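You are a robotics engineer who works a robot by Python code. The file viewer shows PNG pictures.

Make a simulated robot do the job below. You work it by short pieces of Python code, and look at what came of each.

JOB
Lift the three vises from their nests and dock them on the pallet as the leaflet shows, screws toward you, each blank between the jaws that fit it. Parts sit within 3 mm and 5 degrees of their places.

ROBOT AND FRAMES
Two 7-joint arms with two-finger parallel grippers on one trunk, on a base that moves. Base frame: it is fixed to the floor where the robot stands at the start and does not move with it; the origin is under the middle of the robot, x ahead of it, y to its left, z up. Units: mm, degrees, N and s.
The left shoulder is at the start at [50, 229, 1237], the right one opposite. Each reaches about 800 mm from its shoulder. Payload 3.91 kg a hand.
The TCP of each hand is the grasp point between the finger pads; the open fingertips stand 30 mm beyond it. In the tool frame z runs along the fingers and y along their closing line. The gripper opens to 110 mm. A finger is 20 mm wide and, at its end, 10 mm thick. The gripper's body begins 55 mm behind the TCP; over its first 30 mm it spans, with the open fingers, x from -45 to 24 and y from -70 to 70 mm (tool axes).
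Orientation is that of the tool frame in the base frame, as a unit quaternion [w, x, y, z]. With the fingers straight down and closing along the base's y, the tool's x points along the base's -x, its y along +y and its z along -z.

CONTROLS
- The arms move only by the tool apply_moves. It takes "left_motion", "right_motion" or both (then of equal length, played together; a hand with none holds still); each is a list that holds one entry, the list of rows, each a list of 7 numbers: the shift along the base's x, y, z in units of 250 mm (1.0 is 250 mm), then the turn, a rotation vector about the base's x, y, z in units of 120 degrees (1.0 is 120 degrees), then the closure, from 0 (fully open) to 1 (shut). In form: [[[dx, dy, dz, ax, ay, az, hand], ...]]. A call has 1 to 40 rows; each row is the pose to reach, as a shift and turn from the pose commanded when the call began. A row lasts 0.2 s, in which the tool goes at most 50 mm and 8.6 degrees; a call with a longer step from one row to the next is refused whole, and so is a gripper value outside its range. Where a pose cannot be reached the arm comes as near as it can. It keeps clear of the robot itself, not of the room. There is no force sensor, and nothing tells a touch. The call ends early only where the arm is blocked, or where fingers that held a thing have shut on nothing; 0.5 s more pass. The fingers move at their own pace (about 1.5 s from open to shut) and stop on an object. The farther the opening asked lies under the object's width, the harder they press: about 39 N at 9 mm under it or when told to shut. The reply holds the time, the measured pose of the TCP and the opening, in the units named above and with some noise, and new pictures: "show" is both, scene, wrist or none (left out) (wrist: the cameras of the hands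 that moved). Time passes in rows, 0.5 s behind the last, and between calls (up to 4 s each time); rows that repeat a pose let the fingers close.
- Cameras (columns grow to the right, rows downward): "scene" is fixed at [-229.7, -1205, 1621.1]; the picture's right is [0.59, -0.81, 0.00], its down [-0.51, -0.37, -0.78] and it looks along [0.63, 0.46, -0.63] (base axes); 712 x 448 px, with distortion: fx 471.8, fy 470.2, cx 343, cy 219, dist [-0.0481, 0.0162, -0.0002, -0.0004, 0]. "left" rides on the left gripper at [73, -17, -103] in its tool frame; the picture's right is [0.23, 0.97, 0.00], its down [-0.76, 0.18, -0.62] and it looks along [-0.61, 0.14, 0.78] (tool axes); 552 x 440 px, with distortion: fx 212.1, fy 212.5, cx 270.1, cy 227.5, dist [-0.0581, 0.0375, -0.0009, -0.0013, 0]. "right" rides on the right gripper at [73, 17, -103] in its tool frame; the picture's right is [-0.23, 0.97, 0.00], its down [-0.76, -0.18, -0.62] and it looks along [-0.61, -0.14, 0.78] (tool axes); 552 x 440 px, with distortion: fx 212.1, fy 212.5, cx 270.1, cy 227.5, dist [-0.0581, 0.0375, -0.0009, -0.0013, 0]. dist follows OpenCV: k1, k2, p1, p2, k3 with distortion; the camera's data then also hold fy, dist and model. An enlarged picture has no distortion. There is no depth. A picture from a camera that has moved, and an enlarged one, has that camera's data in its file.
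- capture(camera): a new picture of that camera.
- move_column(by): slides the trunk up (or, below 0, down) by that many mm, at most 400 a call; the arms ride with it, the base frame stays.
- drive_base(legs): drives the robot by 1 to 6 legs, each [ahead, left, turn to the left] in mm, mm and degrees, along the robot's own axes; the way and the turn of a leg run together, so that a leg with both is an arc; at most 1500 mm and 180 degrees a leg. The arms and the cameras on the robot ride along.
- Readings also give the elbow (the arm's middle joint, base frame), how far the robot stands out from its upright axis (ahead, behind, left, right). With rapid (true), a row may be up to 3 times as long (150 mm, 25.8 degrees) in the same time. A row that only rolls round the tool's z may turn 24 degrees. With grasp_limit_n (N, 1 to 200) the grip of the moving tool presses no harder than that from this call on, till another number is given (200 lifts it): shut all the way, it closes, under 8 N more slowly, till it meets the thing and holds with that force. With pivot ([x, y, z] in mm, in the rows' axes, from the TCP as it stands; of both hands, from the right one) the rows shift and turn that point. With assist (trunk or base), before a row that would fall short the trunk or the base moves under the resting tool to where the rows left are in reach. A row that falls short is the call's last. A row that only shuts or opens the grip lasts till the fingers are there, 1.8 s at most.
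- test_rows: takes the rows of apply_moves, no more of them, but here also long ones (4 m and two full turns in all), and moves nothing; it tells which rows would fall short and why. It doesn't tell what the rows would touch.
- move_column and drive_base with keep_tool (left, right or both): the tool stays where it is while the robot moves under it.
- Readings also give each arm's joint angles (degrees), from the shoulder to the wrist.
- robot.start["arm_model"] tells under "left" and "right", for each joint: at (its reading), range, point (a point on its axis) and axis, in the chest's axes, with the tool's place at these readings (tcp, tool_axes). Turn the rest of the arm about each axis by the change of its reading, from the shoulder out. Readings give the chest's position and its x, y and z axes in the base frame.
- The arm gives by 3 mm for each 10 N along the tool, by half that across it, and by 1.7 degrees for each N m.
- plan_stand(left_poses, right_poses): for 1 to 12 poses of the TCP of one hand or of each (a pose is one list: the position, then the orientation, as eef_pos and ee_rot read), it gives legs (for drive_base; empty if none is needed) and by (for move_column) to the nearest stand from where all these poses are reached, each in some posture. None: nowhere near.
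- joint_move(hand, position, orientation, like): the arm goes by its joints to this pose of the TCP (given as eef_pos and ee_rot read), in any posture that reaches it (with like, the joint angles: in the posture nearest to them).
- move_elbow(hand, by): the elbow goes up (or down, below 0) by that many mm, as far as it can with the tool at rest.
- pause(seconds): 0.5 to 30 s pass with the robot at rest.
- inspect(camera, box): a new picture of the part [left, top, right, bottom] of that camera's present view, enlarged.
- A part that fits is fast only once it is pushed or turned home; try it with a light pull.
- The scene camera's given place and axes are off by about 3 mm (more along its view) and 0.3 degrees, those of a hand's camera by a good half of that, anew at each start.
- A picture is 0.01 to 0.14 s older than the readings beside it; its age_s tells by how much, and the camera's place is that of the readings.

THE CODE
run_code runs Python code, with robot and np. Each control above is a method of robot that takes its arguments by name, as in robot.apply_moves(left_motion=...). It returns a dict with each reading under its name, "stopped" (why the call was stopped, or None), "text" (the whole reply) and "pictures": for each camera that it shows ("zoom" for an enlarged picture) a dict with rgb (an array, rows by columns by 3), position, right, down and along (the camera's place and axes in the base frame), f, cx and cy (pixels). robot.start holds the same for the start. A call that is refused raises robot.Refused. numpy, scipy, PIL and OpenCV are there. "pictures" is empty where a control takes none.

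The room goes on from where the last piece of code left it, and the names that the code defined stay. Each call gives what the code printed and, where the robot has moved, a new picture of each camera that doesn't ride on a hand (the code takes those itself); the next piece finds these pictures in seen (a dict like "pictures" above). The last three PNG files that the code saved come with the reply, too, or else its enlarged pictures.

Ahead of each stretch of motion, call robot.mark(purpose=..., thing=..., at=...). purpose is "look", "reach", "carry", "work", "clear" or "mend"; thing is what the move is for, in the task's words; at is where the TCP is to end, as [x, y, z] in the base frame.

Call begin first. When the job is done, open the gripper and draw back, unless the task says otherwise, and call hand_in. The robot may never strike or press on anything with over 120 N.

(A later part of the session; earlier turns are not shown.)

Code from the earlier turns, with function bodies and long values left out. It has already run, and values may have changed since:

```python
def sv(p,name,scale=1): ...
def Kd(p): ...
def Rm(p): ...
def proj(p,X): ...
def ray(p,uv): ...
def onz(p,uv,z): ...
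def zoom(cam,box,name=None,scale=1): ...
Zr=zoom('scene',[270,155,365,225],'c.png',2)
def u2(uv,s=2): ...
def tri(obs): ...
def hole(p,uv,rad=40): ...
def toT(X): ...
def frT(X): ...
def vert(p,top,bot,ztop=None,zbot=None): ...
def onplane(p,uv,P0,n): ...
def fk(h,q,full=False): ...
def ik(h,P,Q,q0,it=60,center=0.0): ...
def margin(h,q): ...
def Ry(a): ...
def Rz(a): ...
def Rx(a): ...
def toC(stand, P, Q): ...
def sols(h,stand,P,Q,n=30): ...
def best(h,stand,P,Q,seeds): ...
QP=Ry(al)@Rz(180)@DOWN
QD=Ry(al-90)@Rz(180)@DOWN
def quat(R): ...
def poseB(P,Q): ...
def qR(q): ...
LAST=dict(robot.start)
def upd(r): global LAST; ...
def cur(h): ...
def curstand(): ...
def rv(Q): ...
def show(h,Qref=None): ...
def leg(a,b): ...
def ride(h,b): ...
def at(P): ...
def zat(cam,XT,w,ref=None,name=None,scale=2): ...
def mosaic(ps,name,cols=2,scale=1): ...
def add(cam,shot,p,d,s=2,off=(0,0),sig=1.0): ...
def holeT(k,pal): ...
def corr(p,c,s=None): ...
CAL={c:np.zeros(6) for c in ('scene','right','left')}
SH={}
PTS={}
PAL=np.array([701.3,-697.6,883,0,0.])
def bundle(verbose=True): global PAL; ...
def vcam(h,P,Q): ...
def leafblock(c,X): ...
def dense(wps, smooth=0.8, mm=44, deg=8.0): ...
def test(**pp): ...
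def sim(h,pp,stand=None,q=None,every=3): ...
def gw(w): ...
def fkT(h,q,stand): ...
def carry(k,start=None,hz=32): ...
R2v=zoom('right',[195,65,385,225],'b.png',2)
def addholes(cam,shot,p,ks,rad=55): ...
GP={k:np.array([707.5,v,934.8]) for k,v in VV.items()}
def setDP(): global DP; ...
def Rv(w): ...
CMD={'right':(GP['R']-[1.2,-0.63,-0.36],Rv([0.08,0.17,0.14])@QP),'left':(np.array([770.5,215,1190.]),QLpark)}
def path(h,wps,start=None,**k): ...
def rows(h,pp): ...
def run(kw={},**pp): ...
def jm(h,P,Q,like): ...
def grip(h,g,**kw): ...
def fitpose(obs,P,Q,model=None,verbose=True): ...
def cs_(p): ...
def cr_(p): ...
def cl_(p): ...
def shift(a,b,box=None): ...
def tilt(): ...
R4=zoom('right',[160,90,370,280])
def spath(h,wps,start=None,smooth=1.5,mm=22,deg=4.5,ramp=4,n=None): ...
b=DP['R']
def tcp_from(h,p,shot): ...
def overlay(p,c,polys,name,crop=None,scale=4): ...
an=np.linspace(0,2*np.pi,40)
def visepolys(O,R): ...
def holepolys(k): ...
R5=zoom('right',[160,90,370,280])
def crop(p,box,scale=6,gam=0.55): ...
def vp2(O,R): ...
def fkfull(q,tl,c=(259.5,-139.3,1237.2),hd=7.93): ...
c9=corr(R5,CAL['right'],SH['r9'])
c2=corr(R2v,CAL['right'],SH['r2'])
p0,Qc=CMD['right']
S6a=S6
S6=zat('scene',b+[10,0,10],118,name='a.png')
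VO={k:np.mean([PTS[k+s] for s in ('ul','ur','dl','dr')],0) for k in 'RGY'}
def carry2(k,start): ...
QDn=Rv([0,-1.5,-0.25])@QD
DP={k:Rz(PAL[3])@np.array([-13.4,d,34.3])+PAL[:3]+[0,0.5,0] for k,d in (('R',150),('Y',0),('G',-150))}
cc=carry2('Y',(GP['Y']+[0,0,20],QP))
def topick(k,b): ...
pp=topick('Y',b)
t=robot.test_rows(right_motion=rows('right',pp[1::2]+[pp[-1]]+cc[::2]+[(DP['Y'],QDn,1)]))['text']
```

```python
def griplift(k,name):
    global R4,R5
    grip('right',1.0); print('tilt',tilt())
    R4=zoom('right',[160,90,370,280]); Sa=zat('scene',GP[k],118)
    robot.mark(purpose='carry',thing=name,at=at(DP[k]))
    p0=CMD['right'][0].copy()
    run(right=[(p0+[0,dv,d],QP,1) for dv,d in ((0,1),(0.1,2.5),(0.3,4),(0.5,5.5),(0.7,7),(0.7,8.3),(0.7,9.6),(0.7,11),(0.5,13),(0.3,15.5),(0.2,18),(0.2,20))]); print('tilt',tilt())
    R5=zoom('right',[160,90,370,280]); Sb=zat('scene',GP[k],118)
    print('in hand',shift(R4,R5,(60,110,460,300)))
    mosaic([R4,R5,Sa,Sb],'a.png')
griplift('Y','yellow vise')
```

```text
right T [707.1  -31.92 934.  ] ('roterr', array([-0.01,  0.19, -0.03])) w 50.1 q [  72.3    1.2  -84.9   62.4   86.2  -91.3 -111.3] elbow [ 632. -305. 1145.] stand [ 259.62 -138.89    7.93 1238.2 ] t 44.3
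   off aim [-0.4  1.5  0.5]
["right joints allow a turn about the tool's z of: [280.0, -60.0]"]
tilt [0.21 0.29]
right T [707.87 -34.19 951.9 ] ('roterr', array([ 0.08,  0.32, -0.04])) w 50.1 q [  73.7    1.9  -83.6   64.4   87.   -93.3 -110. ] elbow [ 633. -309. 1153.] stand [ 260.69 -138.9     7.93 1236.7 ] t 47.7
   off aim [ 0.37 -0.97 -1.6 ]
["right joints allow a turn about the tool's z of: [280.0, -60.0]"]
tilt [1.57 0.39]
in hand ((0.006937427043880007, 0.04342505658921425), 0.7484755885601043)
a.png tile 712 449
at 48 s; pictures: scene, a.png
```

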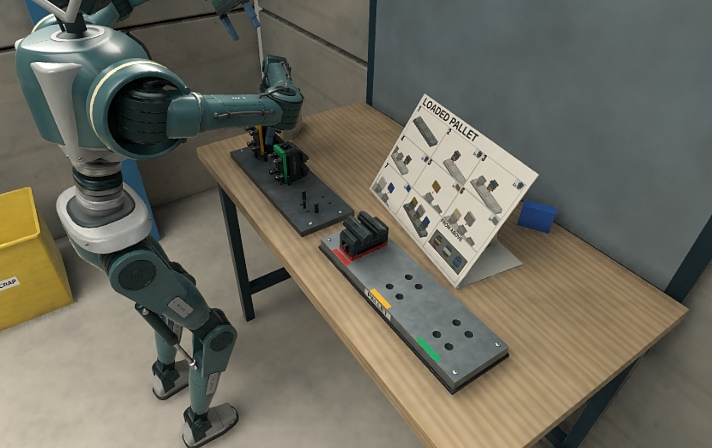

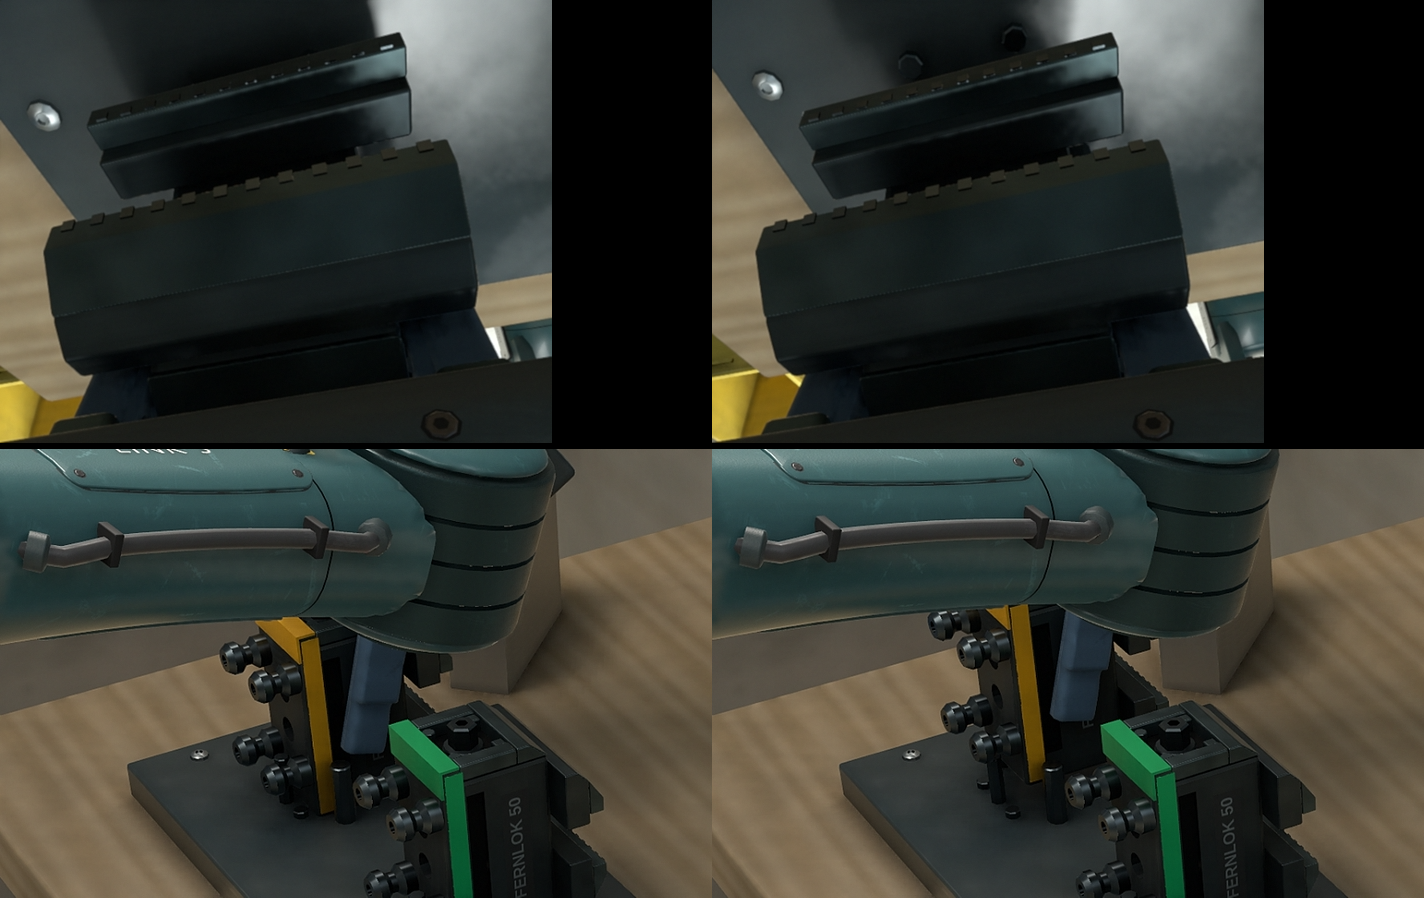

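```python
def boxpts(lo,hi,d=8):
    g=np.meshgrid(*[np.linspace(l,h,max(2,int((h-l)/d)+1)) for l,h in zip(lo,hi)]); X=np.c_[[x.ravel() for x in g]].T
    return X[((np.abs(X-lo)<1e-6)|(np.abs(X-hi)<1e-6)).any(1)]
def boxdist(X,lo,hi): return np.linalg.norm(np.maximum(0,np.maximum(np.array(lo)-X,X-hi)),axis=1)
VP=np.vstack([boxpts((0,-26,-51),(56,26,57)),boxpts((55,-39,-43),(75,39,43)),boxpts((-23,-25,-34),(0,25,34))])
def clearance(k,pp,boxes):
    loc=(VP+[674.5,GP[k][1],920]-GP[k])@QP
    return {n:round(min(boxdist(loc@Q.T+P,*bx).min() for P,Q,g in pp),1) for n,bx in boxes.items()}
def acc(pp,P0):
    X=np.array([P0,P0]+[p[0] for p in pp]+[pp[-1][0]]); A=np.diff(X,2,axis=0)/0.04/1000; return np.linalg.norm(A,axis=1).max().round(2),A[:,2].max().round(2)
BX={'Gnest':((652,-223,868),(750,-143,977)),'Rdock':((647,-592,880),(755,-513,956)),'Rpins':((664,-370,868),(693,-295,900))}
a=GP['Y']; b=DP['Y']
pp=spath('right',[([a[0],a[1],1070],QP,1),([715,-200,1075],Ry(-8)@QP,1),([720,-590,1052],QDn,1),([b[0],b[1],1035],QDn,1),(b+[0,0,33],QDn,1)],smooth=0.9,mm=27,deg=5,ramp=5)
print(len(pp),clearance('Y',pp,BX),acc(pp,CMD['right'][0])); sim('right',pp); test(right=pp)
```

```text
39 {'Gnest': np.float64(24.6), 'Rdock': np.float64(33.1), 'Rpins': np.float64(93.4)} (np.float64(0.47), np.float64(0.18))
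0 [708. -33. 956.] [  74.    2.  -83.   65.   87.  -94. -110.] m 21 e 0.0 elbow [ 637. -309. 1153.]
3 [ 708.  -33. 1004.] [  78.    3.  -81.   67.   90.  -98. -107.] m 17 e 0.0 elbow [ 643. -311. 1175.]
6 [ 709.  -59. 1069.] [  83.    8.  -77.   75.   94. -103. -104.] m 12 e 0.0 elbow [ 650. -337. 1205.]
9 [ 712. -136. 1073.] [  83.   22.  -76.   90.   93. -104. -104.] m 11 e 0.0 elbow [ 646. -414. 1204.]
12 [ 715. -214. 1074.] [  82.   36.  -75.  103.   89. -102. -106.] m 13 e 0.0 elbow [ 622. -490. 1206.]
15 [ 716. -283. 1070.] [  81.   52.  -75.  118.   78.  -96. -108.] m 19 e 0.0 elbow [ 576. -561. 1208.]
18 [ 717. -350. 1066.] [  77.   69.  -75.  130.   65.  -86. -112.] m 14 e 0.0 elbow [ 508. -620. 1213.]
21 [ 718. -417. 1062.] [  71.   87.  -77.  137.   49.  -67. -114.] m 7 e 0.0 elbow [ 420. -659. 1229.]
24 [ 719. -484. 1058.] [  66.  102.  -85.  136.   26.  -44. -105.] m 8 e 0.0 elbow [ 345. -669. 1256.]
27 [ 719. -551. 1054.] [  76.  110. -104.  129.  -14.  -27.  -78.] m 15 e 0.0 elbow [ 297. -666. 1254.]
30 [ 710. -627. 1046.] [ 102.  120. -125.  116.  -49.  -11.  -55.] m 22 e 0.0 elbow [ 245. -651. 1196.]
33 [ 692. -696. 1022.] [ 126.  133. -131.  103.  -58.   14.  -60.] m 14 e 0.0 elbow [ 221. -615. 1108.]
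36 [ 691. -702.  959.] [ 140.  141. -138.   94.  -58.   21.  -73.] m 6 e 0.0 elbow [ 234. -582. 1049.]
38 [ 691. -702.  948.] [ 142.  142. -139.   92.  -58.   22.  -75.] m 5 e 0.0 elbow [ 237. -576. 1040.]
every row is in reach
at 48 s; pictures: scene
```

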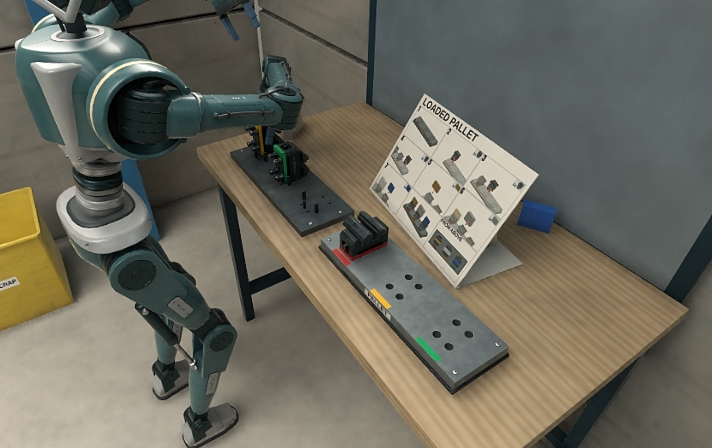

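```python
pp=spath('right',[([a[0],a[1],1070],QP,1),([715,-200,1075],Ry(-8)@QP,1),([718,-570,1044],QDn,1),([b[0],b[1],1028],QDn,1),(b+[0,0,33],QDn,1)],smooth=1.0,mm=26.5,deg=5,ramp=5)
print(len(pp),clearance('Y',pp,BX),acc(pp,CMD['right'][0]))
def visepolys(O,R):  # O: middle of the true base face
    o=[(np.c_[an*0-18.8,-17+8*np.cos(an),z+8*np.sin(an)]@R.T+O,(255,255,0)) for z in (26,-26)]
    o.append((np.array([(1.8,-25.3,-48.5),(10.8,-25.3,-48.5),(10.8,-25.3,48.2),(1.8,-25.3,48.2)])@R.T+O,(0,255,255)))
    return o
t=robot.test_rows(right_motion=rows('right',pp))['text']; print(t)
if t.startswith('every') and min(clearance('Y',pp,BX).values())>15:
    run(right=pp); print('tilt',tilt())
    R5=zoom('right',[160,90,370,280])
    mosaic([R4,R5],'a.png',2,1.5); S6=zat('scene',b+[10,0,10],118,name='b.png')
    R11=robot.capture(camera='right')['pictures']['right']; sv(R11,'c.png',2)
```

```text
39 {'Gnest': np.float64(23.4), 'Rdock': np.float64(25.7), 'Rpins': np.float64(89.2)} (np.float64(0.46), np.float64(0.18))
every row is in reach
right T [ 690.22 -702.29  947.8 ] ('roterr', array([ 0.19, -0.  , -0.02])) w 50.1 q [ 142.6  143.  -138.3   92.8  -60.6   23.   -73.2] elbow [ 236. -573. 1040.] stand [ 260.89 -140.54    7.93 1237.  ] t 56.6
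   off aim [-0.31 -0.27  0.13]
["right joints allow a turn about the tool's z of: [340.0, -100.0]"]
tilt [ 1.44 -1.8 ]
a.png tile 552 443
at 57 s; pictures: scene, a.png, b.png, c.png
```

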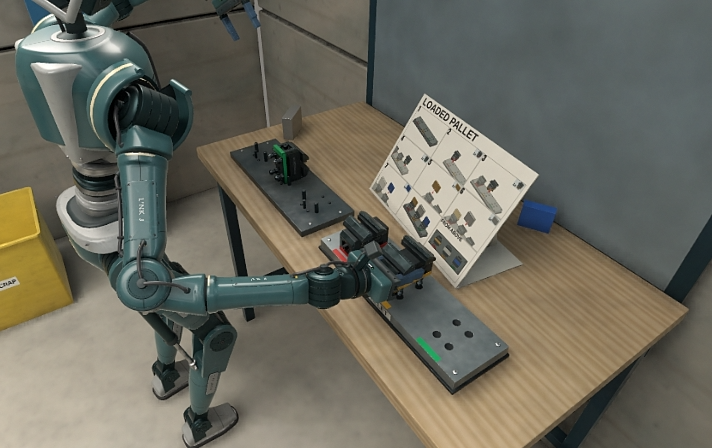

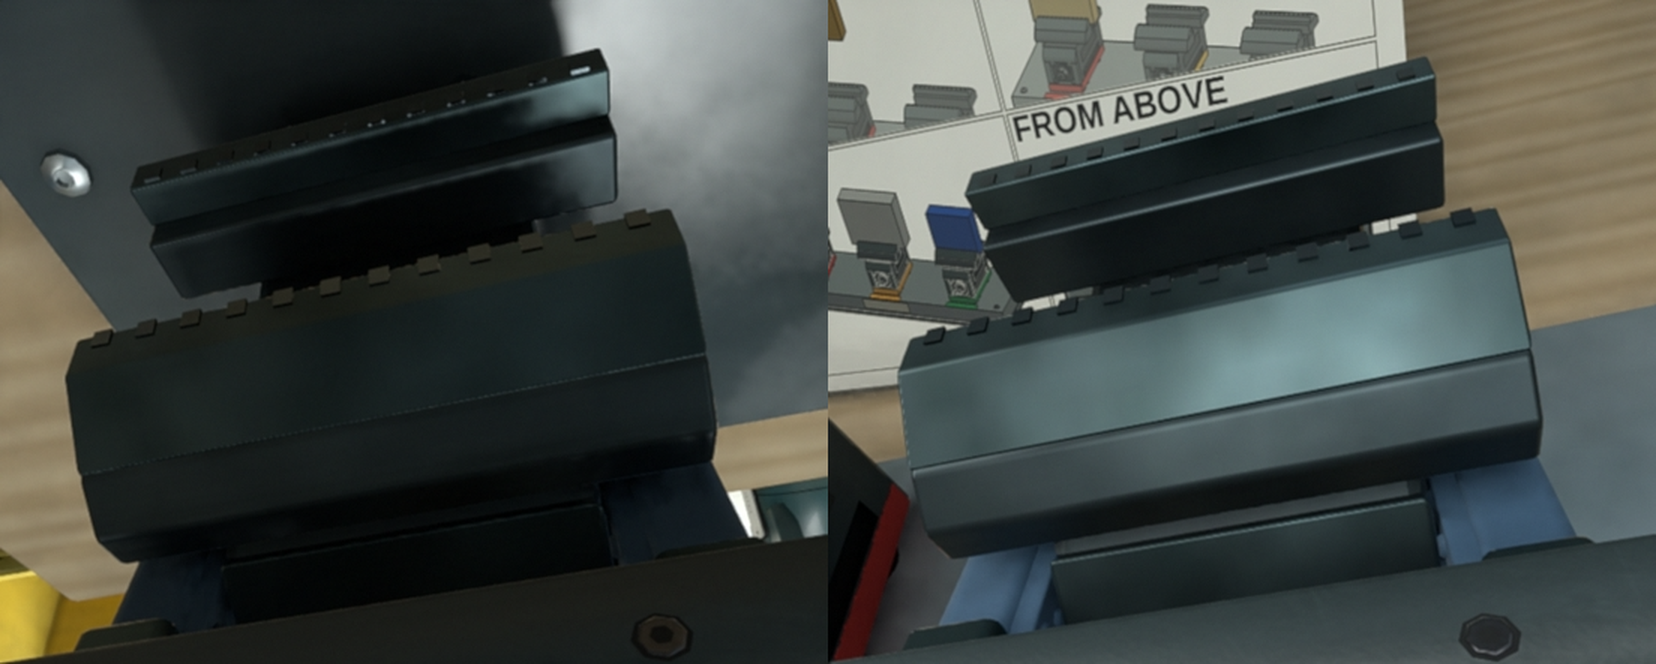

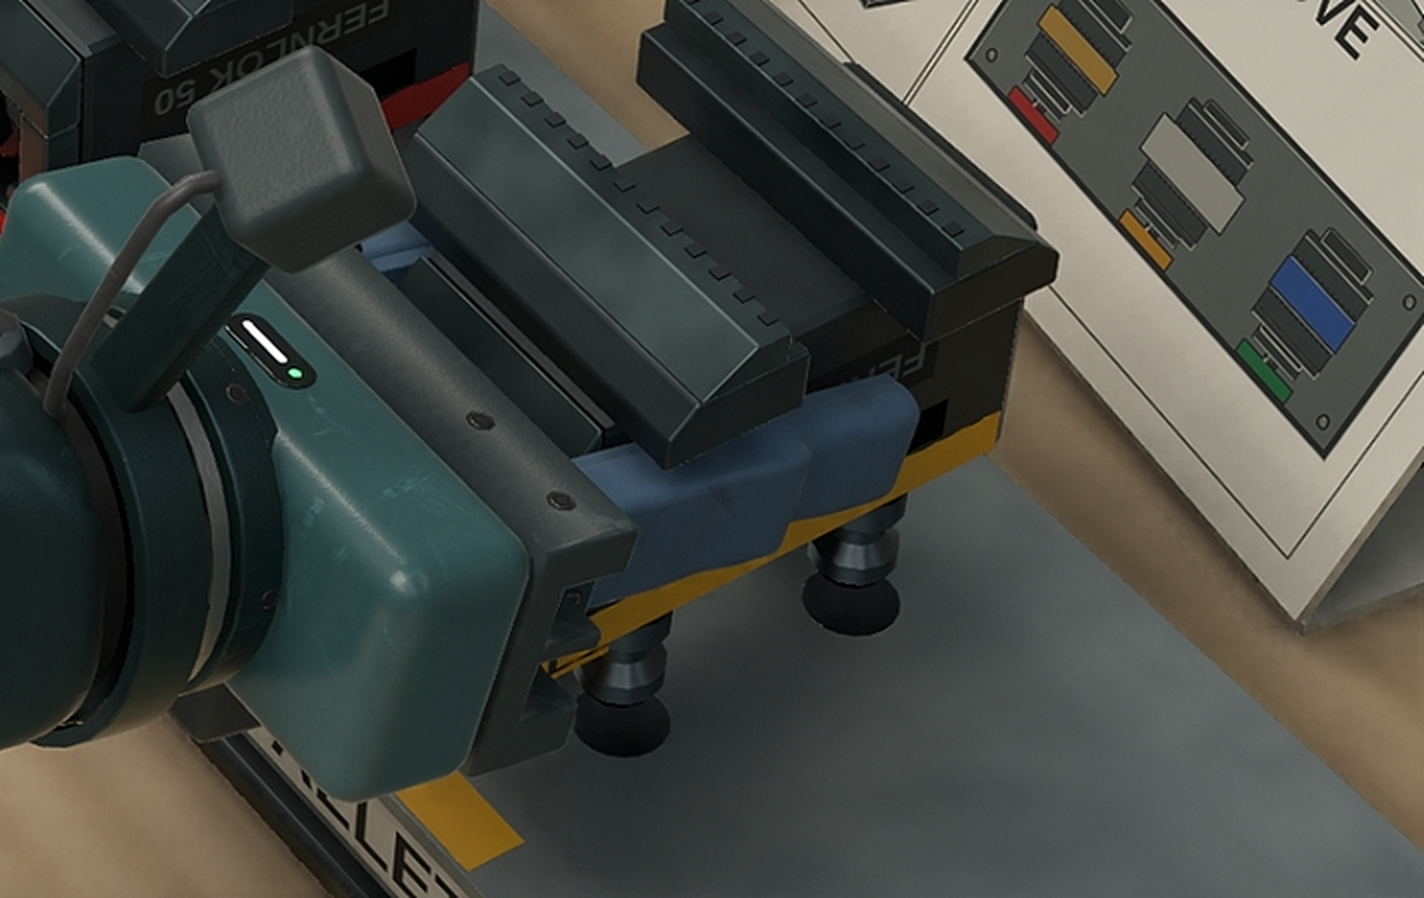

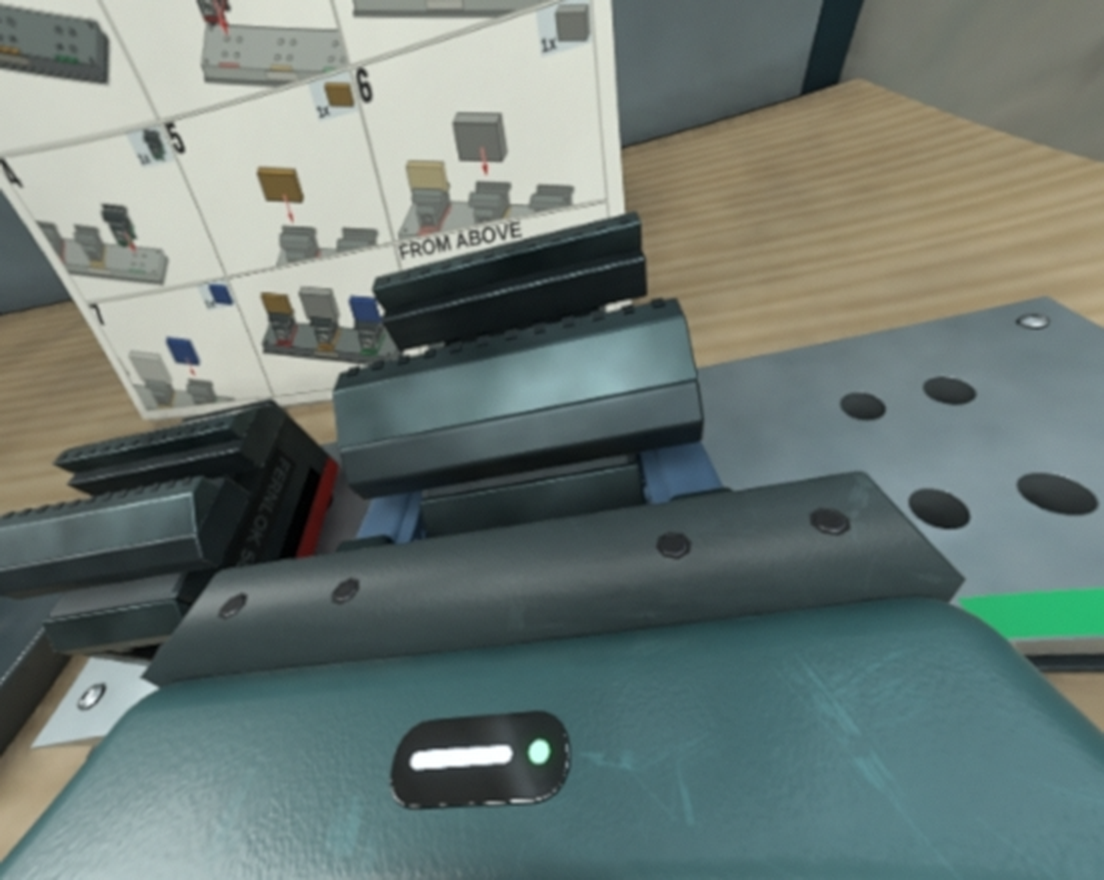

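```python
R11h=zoom('right',[405,165,552,283]); addholes('right','r11',R11h,['Gnl','Gnr','Gfl','Gfr'],80)
bundle(False); print(SH['r11']); Pt,Qt=tcp_from('right',R11h,'r11'); print(Pt-b,rv(Qt@QD.T))
RD=Rz(PAL[3])@Ry(-90); O=PAL[:3]+[0,0,33]
overlay(S6,cs_(S6),visepolys(O,RD)+holepolys('Y'),'a.png',(240,180,520,390))
p0,Qc=CMD['right']; dn=[(p0+[0,0,-d],Qc,1) for d in (2,6,10,14,19,24,29,33,36,39,42)]
sim('right',dn); test(right=dn)
```

```text
Gnl [ 0.42 -4.9 ]; Gnr [ 0.51 -4.83]; Gfl [ 0.86 -4.83]; Gfr [ 1.11 -4.88]; 
rms 0.5038029919245092 PAL [ 704.09 -702.57  880.61   -0.07    0.09] +- [0.41 0.38 0.47 0.05 1.07]
{'scene': array([-2.61,  2.09, -4.5 ,  0.05, -0.38,  0.09]), 'right': array([ 1.22, -0.54,  1.91, -0.1 ,  0.11,  0.21]), 'left': array([ 0.19,  0.92,  2.31,  0.07, -0.01, -0.03])}
[-0.23  0.21 -0.33  0.05  0.05  0.02]
[-0.71 -0.08 32.71] [ 0.21 -1.43 -0.25]
0 [ 691. -702.  946.] [ 143.  143. -139.   92.  -61.   23.  -74.] m 4 e 0.0 elbow [ 238. -572. 1035.]
3 [ 691. -702.  934.] [ 145.  145. -139.   90.  -60.   25.  -76.] m 2 e 0.0 elbow [ 242. -566. 1027.]
6 [ 691. -702.  919.] [ 148.  146. -140.   88.  -60.   26.  -80.] m 1 e 0.0 elbow [ 247. -558. 1016.]
9 [ 691. -702.  909.] [ 149.  147. -141.   86.  -58.   27.  -83.] m 0 e 0.0 elbow [ 250. -555. 1013.]
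10 [ 691. -702.  906.] [ 149.  147. -141.   86.  -57.   27.  -84.] m 0 e 0.0 elbow [ 251. -555. 1012.]
every row is in reach
at 57 s; pictures: scene, a.png
```

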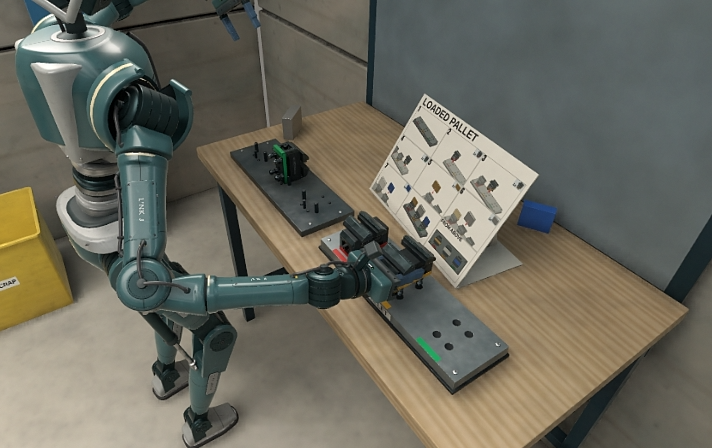

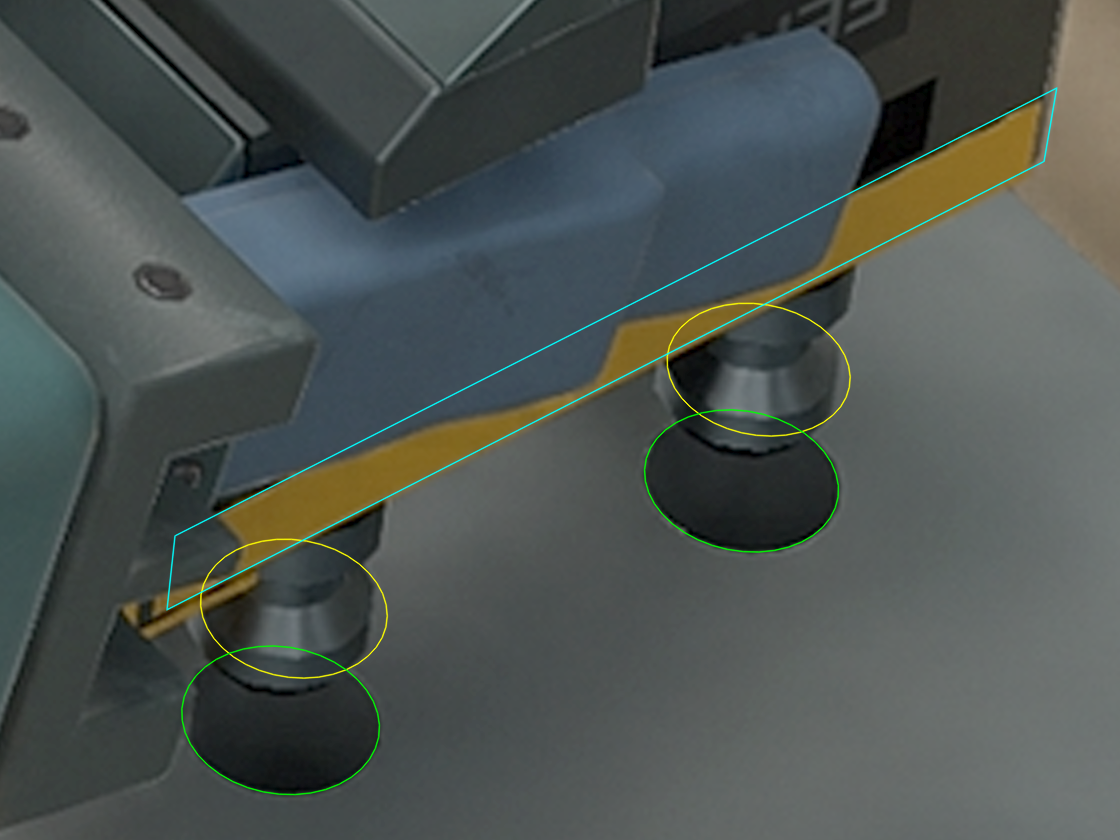

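```python
def dock(k,name,dx,dy,Qn=None,h=33):
    global S6
    p0,Qc=CMD['right']; Qn=Qc if Qn is None else Qn
    run(right=[(p0+[dx*f,dy*f,-d],Qn,1) for f,d in ((.7,1.5),(1,4.5),(1,8.5),(1,12.5),(1,17),(1,21))]); print('tilt',tilt())
    if cur('right')[0][2]-CMD['right'][0][2]<3.5:
        robot.mark(purpose='work',thing=name,at=at(p0+[dx,dy,-h]))
        run(right=[(p0+[dx,dy,-d],Qn,1) for d in (24,29,h,h+3,h+6,h+8)]); print('tilt',tilt())
    S6=zat('scene',DP[k]+[10,0,10],118)
    O=Rz(PAL[3])@[0,{'R':150,'Y':0,'G':-150}[k],0]+PAL[:3]
    overlay(S6,cs_(S6),visepolys(O,RD)[2:],'a.png',(220,180,520,430))
dock('Y','yellow vise',1.1,0)
```

```text
right T [ 690.55 -701.74  925.  ] ('roterr', array([ 0.2 , -0.07, -0.03])) w 50.1 q [ 144.5  143.5 -141.1   89.2  -54.5   23.   -81.3] elbow [ 244. -569. 1032.] stand [ 260.71 -141.46    7.93 1239.  ] t 58.2
   off aim [-1.09  0.29 -1.67]
["right joints allow a turn about the tool's z of: [280.0, -90.0]"]
tilt [ 1.51 -1.99]
right T [ 690.93 -701.91  916.  ] ('roterr', array([-0.03, -1.19, -0.23])) w 50.0 q [ 146.9  144.7 -142.1   86.4  -50.5   24.3  -87.6] elbow [ 247. -565. 1026.] stand [ 259.3  -140.29    7.93 1238.  ] t 59.6
   off aim [-0.7   0.11  9.33]
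["right joints allow a turn about the tool's z of: [270.0, -90.0]"]
tilt [-0.02 -0.22]
at 60 s; pictures: scene, a.png
```

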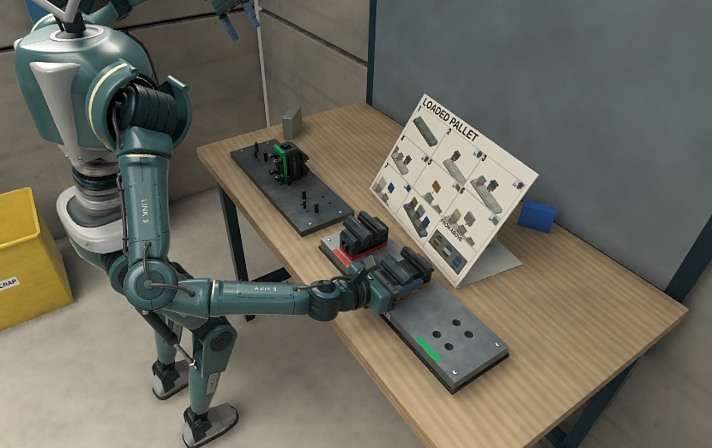

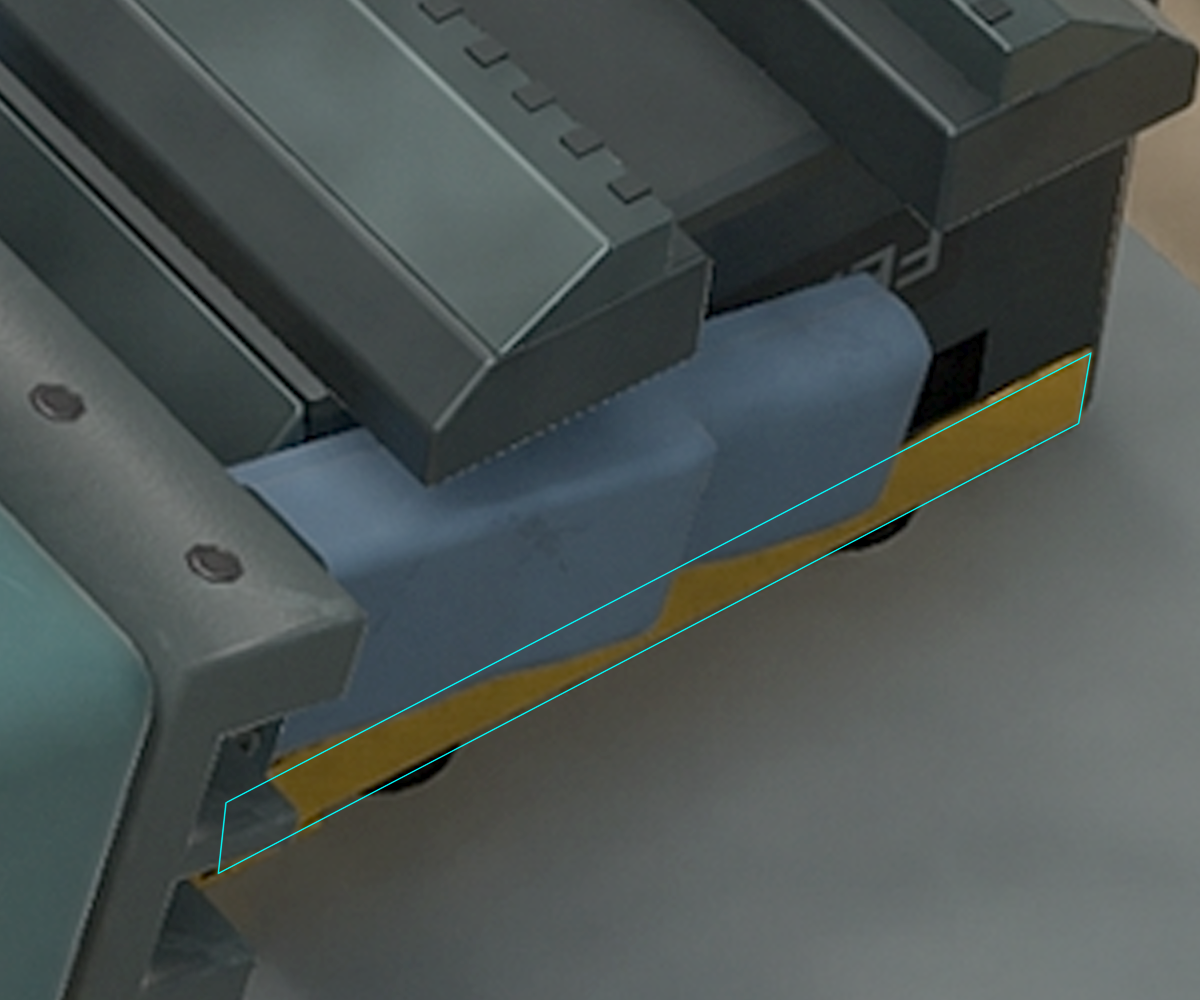

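```python
p0,Qc=CMD['right']; S6a=S6
run(right=[(p0+[0,0,d],Qc,1) for d in (-3,-6,-3,2,6)]); print('tilt',tilt())
robot.mark(purpose='clear',thing='yellow vise',at=at(b+[-22,0,80]))
grip('right',gw(94)); print('tilt',tilt())
S6=zat('scene',b+[10,0,10],118,name='a.png'); print('scene',shift(S6a,S6,(400,130,520,250)))
a=GP['G']
pp=path('right',[(b+[-22,0,85],QD),([700,b[1]+50,1022],QD),([720,-530,1035],Ry(15)@QD),([730,-290,1045],Ry(-8)@QP),([735,a[1]-12,1040],QP),(a-70*QP[:,2],QP),(a,QP,gw(88))],smooth=0.6,mm=40,deg=7.5)
print(len(pp)); qg=sim('right',pp,every=2); test(right=pp)
b=DP['G']
cc=spath('right',[([a[0],a[1],1040],QP,1),([712,-400,1050],Ry(-10)@QP,1),([700,-800,1035],QDn,1),([b[0],b[1],1025],QDn,1),(b+[0,0,33],QDn,1)],smooth=1.0,mm=26.5,deg=5,ramp=5,start=(a+[0,0,20],QP))
print(len(cc)); sim('right',cc,q=qg)
```

```text
right T [ 690.86 -701.73  916.  ] ('roterr', array([ 0.06, -1.17, -0.16])) w 50.0 q [ 146.4  144.7 -142.1   86.9  -50.5   24.   -87.3] elbow [ 247. -561. 1026.] stand [ 261.11 -141.1     7.93 1236.8 ] t 60.9
   off aim [-0.77  0.3   3.33]
["right joints allow a turn about the tool's z of: [270.0, -90.0]"]
tilt [ 0.91 -1.26]
right T [ 691.66 -703.24  913.3 ] ('roterr', array([ 0.13, -0.18, -0.09])) w 94.2 q [ 146.3  143.7 -142.9   86.2  -50.7   23.7  -86.5] elbow [ 247. -567. 1025.] stand [ 260.67 -139.12    7.93 1238.6 ] t 62.6
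   off aim [ 0.03 -1.21  0.63]
["right joints allow a turn about the tool's z of: [270.0, -90.0]"]
tilt [ 0.13 -0.06]
scene ((-0.6645441724902312, 0.19923866252022293), 1.0142404731114705)
22
0 [ 687. -702.  930.] [ 142.  142. -141.   90.  -51.   22.  -83.] m 5 e 0.0 elbow [ 238. -575. 1041.]
2 [ 677. -691.  998.] [ 125.  135. -133.  103.  -50.   13.  -70.] m 12 e 0.0 elbow [ 211. -609. 1108.]
4 [ 704. -625. 1024.] [  97.  118. -125.  116.  -44.  -11.  -58.] m 22 e 0.0 elbow [ 253. -656. 1212.]
6 [ 717. -548. 1033.] [ 61. 108. -94. 128.  -8. -27. -80.] m 16 e 0.0 elbow [ 318. -667. 1273.]
8 [ 722. -486. 1037.] [  50.  100.  -70.  133.   33.  -44. -109.] m 11 e 0.0 elbow [ 364. -668. 1265.]
10 [ 724. -434. 1039.] [  53.   86.  -61.  131.   55.  -67. -121.] m 13 e 0.0 elbow [ 422. -659. 1222.]
12 [ 726. -381. 1041.] [  59.   69.  -58.  123.   67.  -88. -122.] m 21 e 0.0 elbow [ 494. -624. 1183.]
14 [ 728. -329. 1043.] [  65.   54.  -60.  112.   76. -102. -120.] m 13 e 0.0 elbow [ 554. -573. 1164.]
16 [ 731. -262. 1043.] [  68.   39.  -62.   98.   83. -110. -117.] m 5 e 0.0 elbow [ 603. -505. 1155.]
18 [ 730. -192. 1019.] [  68.   27.  -65.   87.   83. -110. -114.] m 5 e 0.0 elbow [ 625. -443. 1141.]
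20 [ 712. -183.  950.] [  62.   26.  -69.   88.   78. -103. -114.] m 12 e 0.0 elbow [ 612. -443. 1110.]
21 [ 708. -183.  934.] [  60.   26.  -70.   88.   77. -101. -114.] m 14 e 0.0 elbow [ 608. -444. 1102.]
every row is in reach
37
0 [ 708. -183.  956.] [  62.   27.  -68.   90.   79. -103. -113.] m 12 e 0.0 elbow [ 612. -445. 1111.]
3 [ 708. -184. 1003.] [  66.   27.  -66.   92.   83. -108. -110.] m 7 e 0.0 elbow [ 619. -446. 1129.]
6 [ 709. -237. 1042.] [  68.   36.  -62.   99.   86. -112. -111.] m 3 e 0.0 elbow [ 608. -490. 1148.]
9 [ 710. -313. 1046.] [  66.   49.  -59.  106.   86. -110. -119.] m 5 e 0.0 elbow [ 573. -551. 1158.]
12 [ 711. -388. 1049.] [  63.   62.  -56.  109.   85. -106. -129.] m 9 e 0.0 elbow [ 525. -602. 1175.]
15 [ 710. -463. 1048.] [  56.   79.  -53.  116.   81.  -90. -138.] m 25 e 0.0 elbow [ 450. -649. 1208.]
18 [ 708. -533. 1045.] [  50.   98.  -57.  119.   79.  -63. -145.] m 25 e 0.0 elbow [ 371. -667. 1264.]
21 [ 706. -603. 1042.] [  49.  111.  -68.  117.   77.  -34. -152.] m 20 e 0.0 elbow [ 319. -662. 1304.]
24 [ 704. -673. 1040.] [  46.  115.  -79.  109.   90.   -6. -171.] m 1 e 0.9 elbow [ 303. -656. 1321.]
27 [ 702. -743. 1037.] [  30.  113.  -80.   94.   73.   26. -150.] m 22 e 0.0 elbow [ 334. -656. 1329.]
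30 [ 696. -818. 1030.] [  30.  104.  -88.   73.   70.   47. -143.] m 29 e 0.0 elbow [ 358. -666. 1286.]
33 [ 690. -852.  975.] [  27.   91.  -94.   53.   72.   56. -138.] m 34 e 0.0 elbow [ 390. -666. 1226.]
36 [ 690. -852.  948.] [  25.   86.  -95.   48.   74.   59. -138.] m 34 e 0.0 elbow [ 400. -662. 1200.]
at 63 s; pictures: scene, a.png
```

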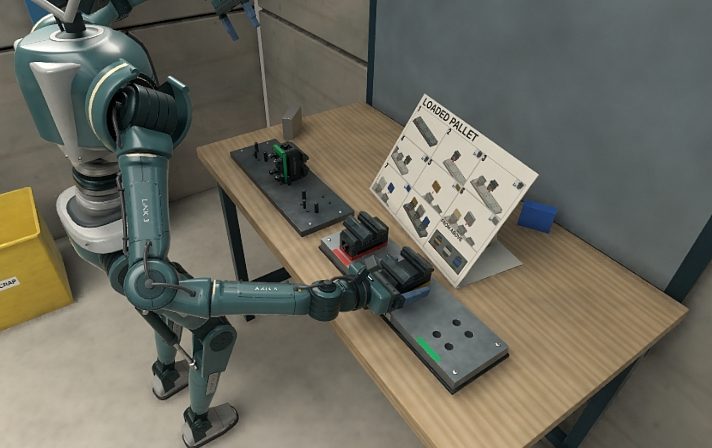

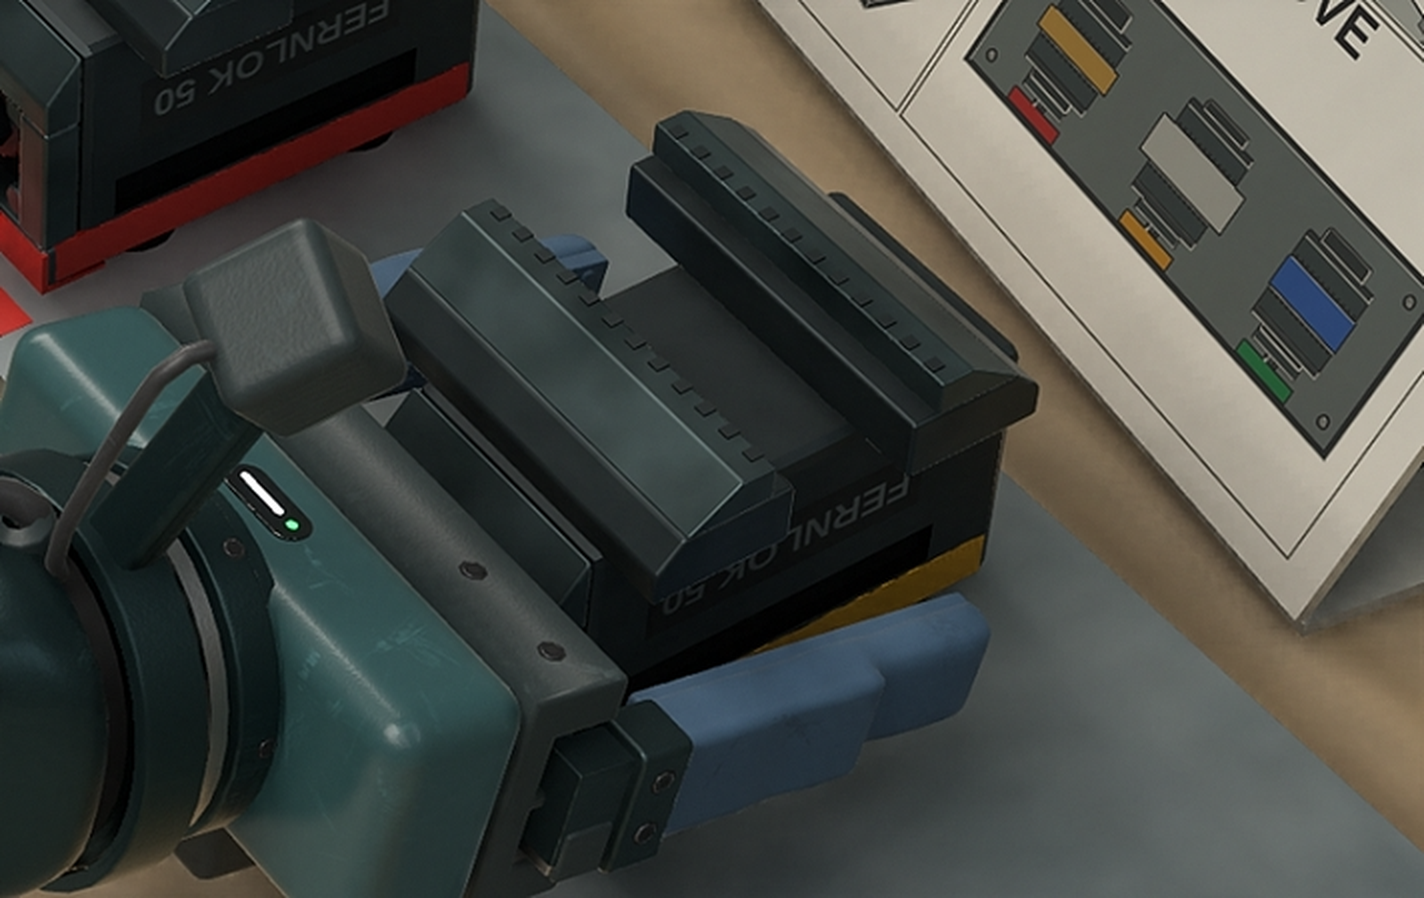

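```python
print([p[0].round(1).tolist() for p in pp[:3]+pp[-5:]])
robot.mark(purpose='reach',thing='green vise',at=at(GP['G']))
run(right=pp)
R10=robot.capture(camera='right')['pictures']['right']; sv(R10,'a.png',2)
SY=zat('scene',DP['Y']+[10,0,10],118,name='b.png')
```

```text
[[687.1, -702.0, 929.6], [678.9, -701.6, 961.7], [676.9, -691.4, 998.1], [733.1, -223.0, 1040.0], [729.7, -192.2, 1019.2], [720.5, -184.1, 982.5], [712.0, -183.3, 950.4], [707.5, -183.2, 933.5]]
right T [ 708.05 -183.66  932.3 ] ('roterr', array([0.11, 0.21, 0.07])) w 88.4 q [  68.2   28.1  -80.8   87.7   84.9  -94.  -113.5] elbow [ 622. -449. 1132.] stand [ 257.92 -139.22    7.93 1237.2 ] t 67.4
   off aim [ 0.55 -0.44 -1.2 ]
["right joints allow a turn about the tool's z of: [290.0, -50.0]"]
at 67 s; pictures: scene, a.png, b.png
```

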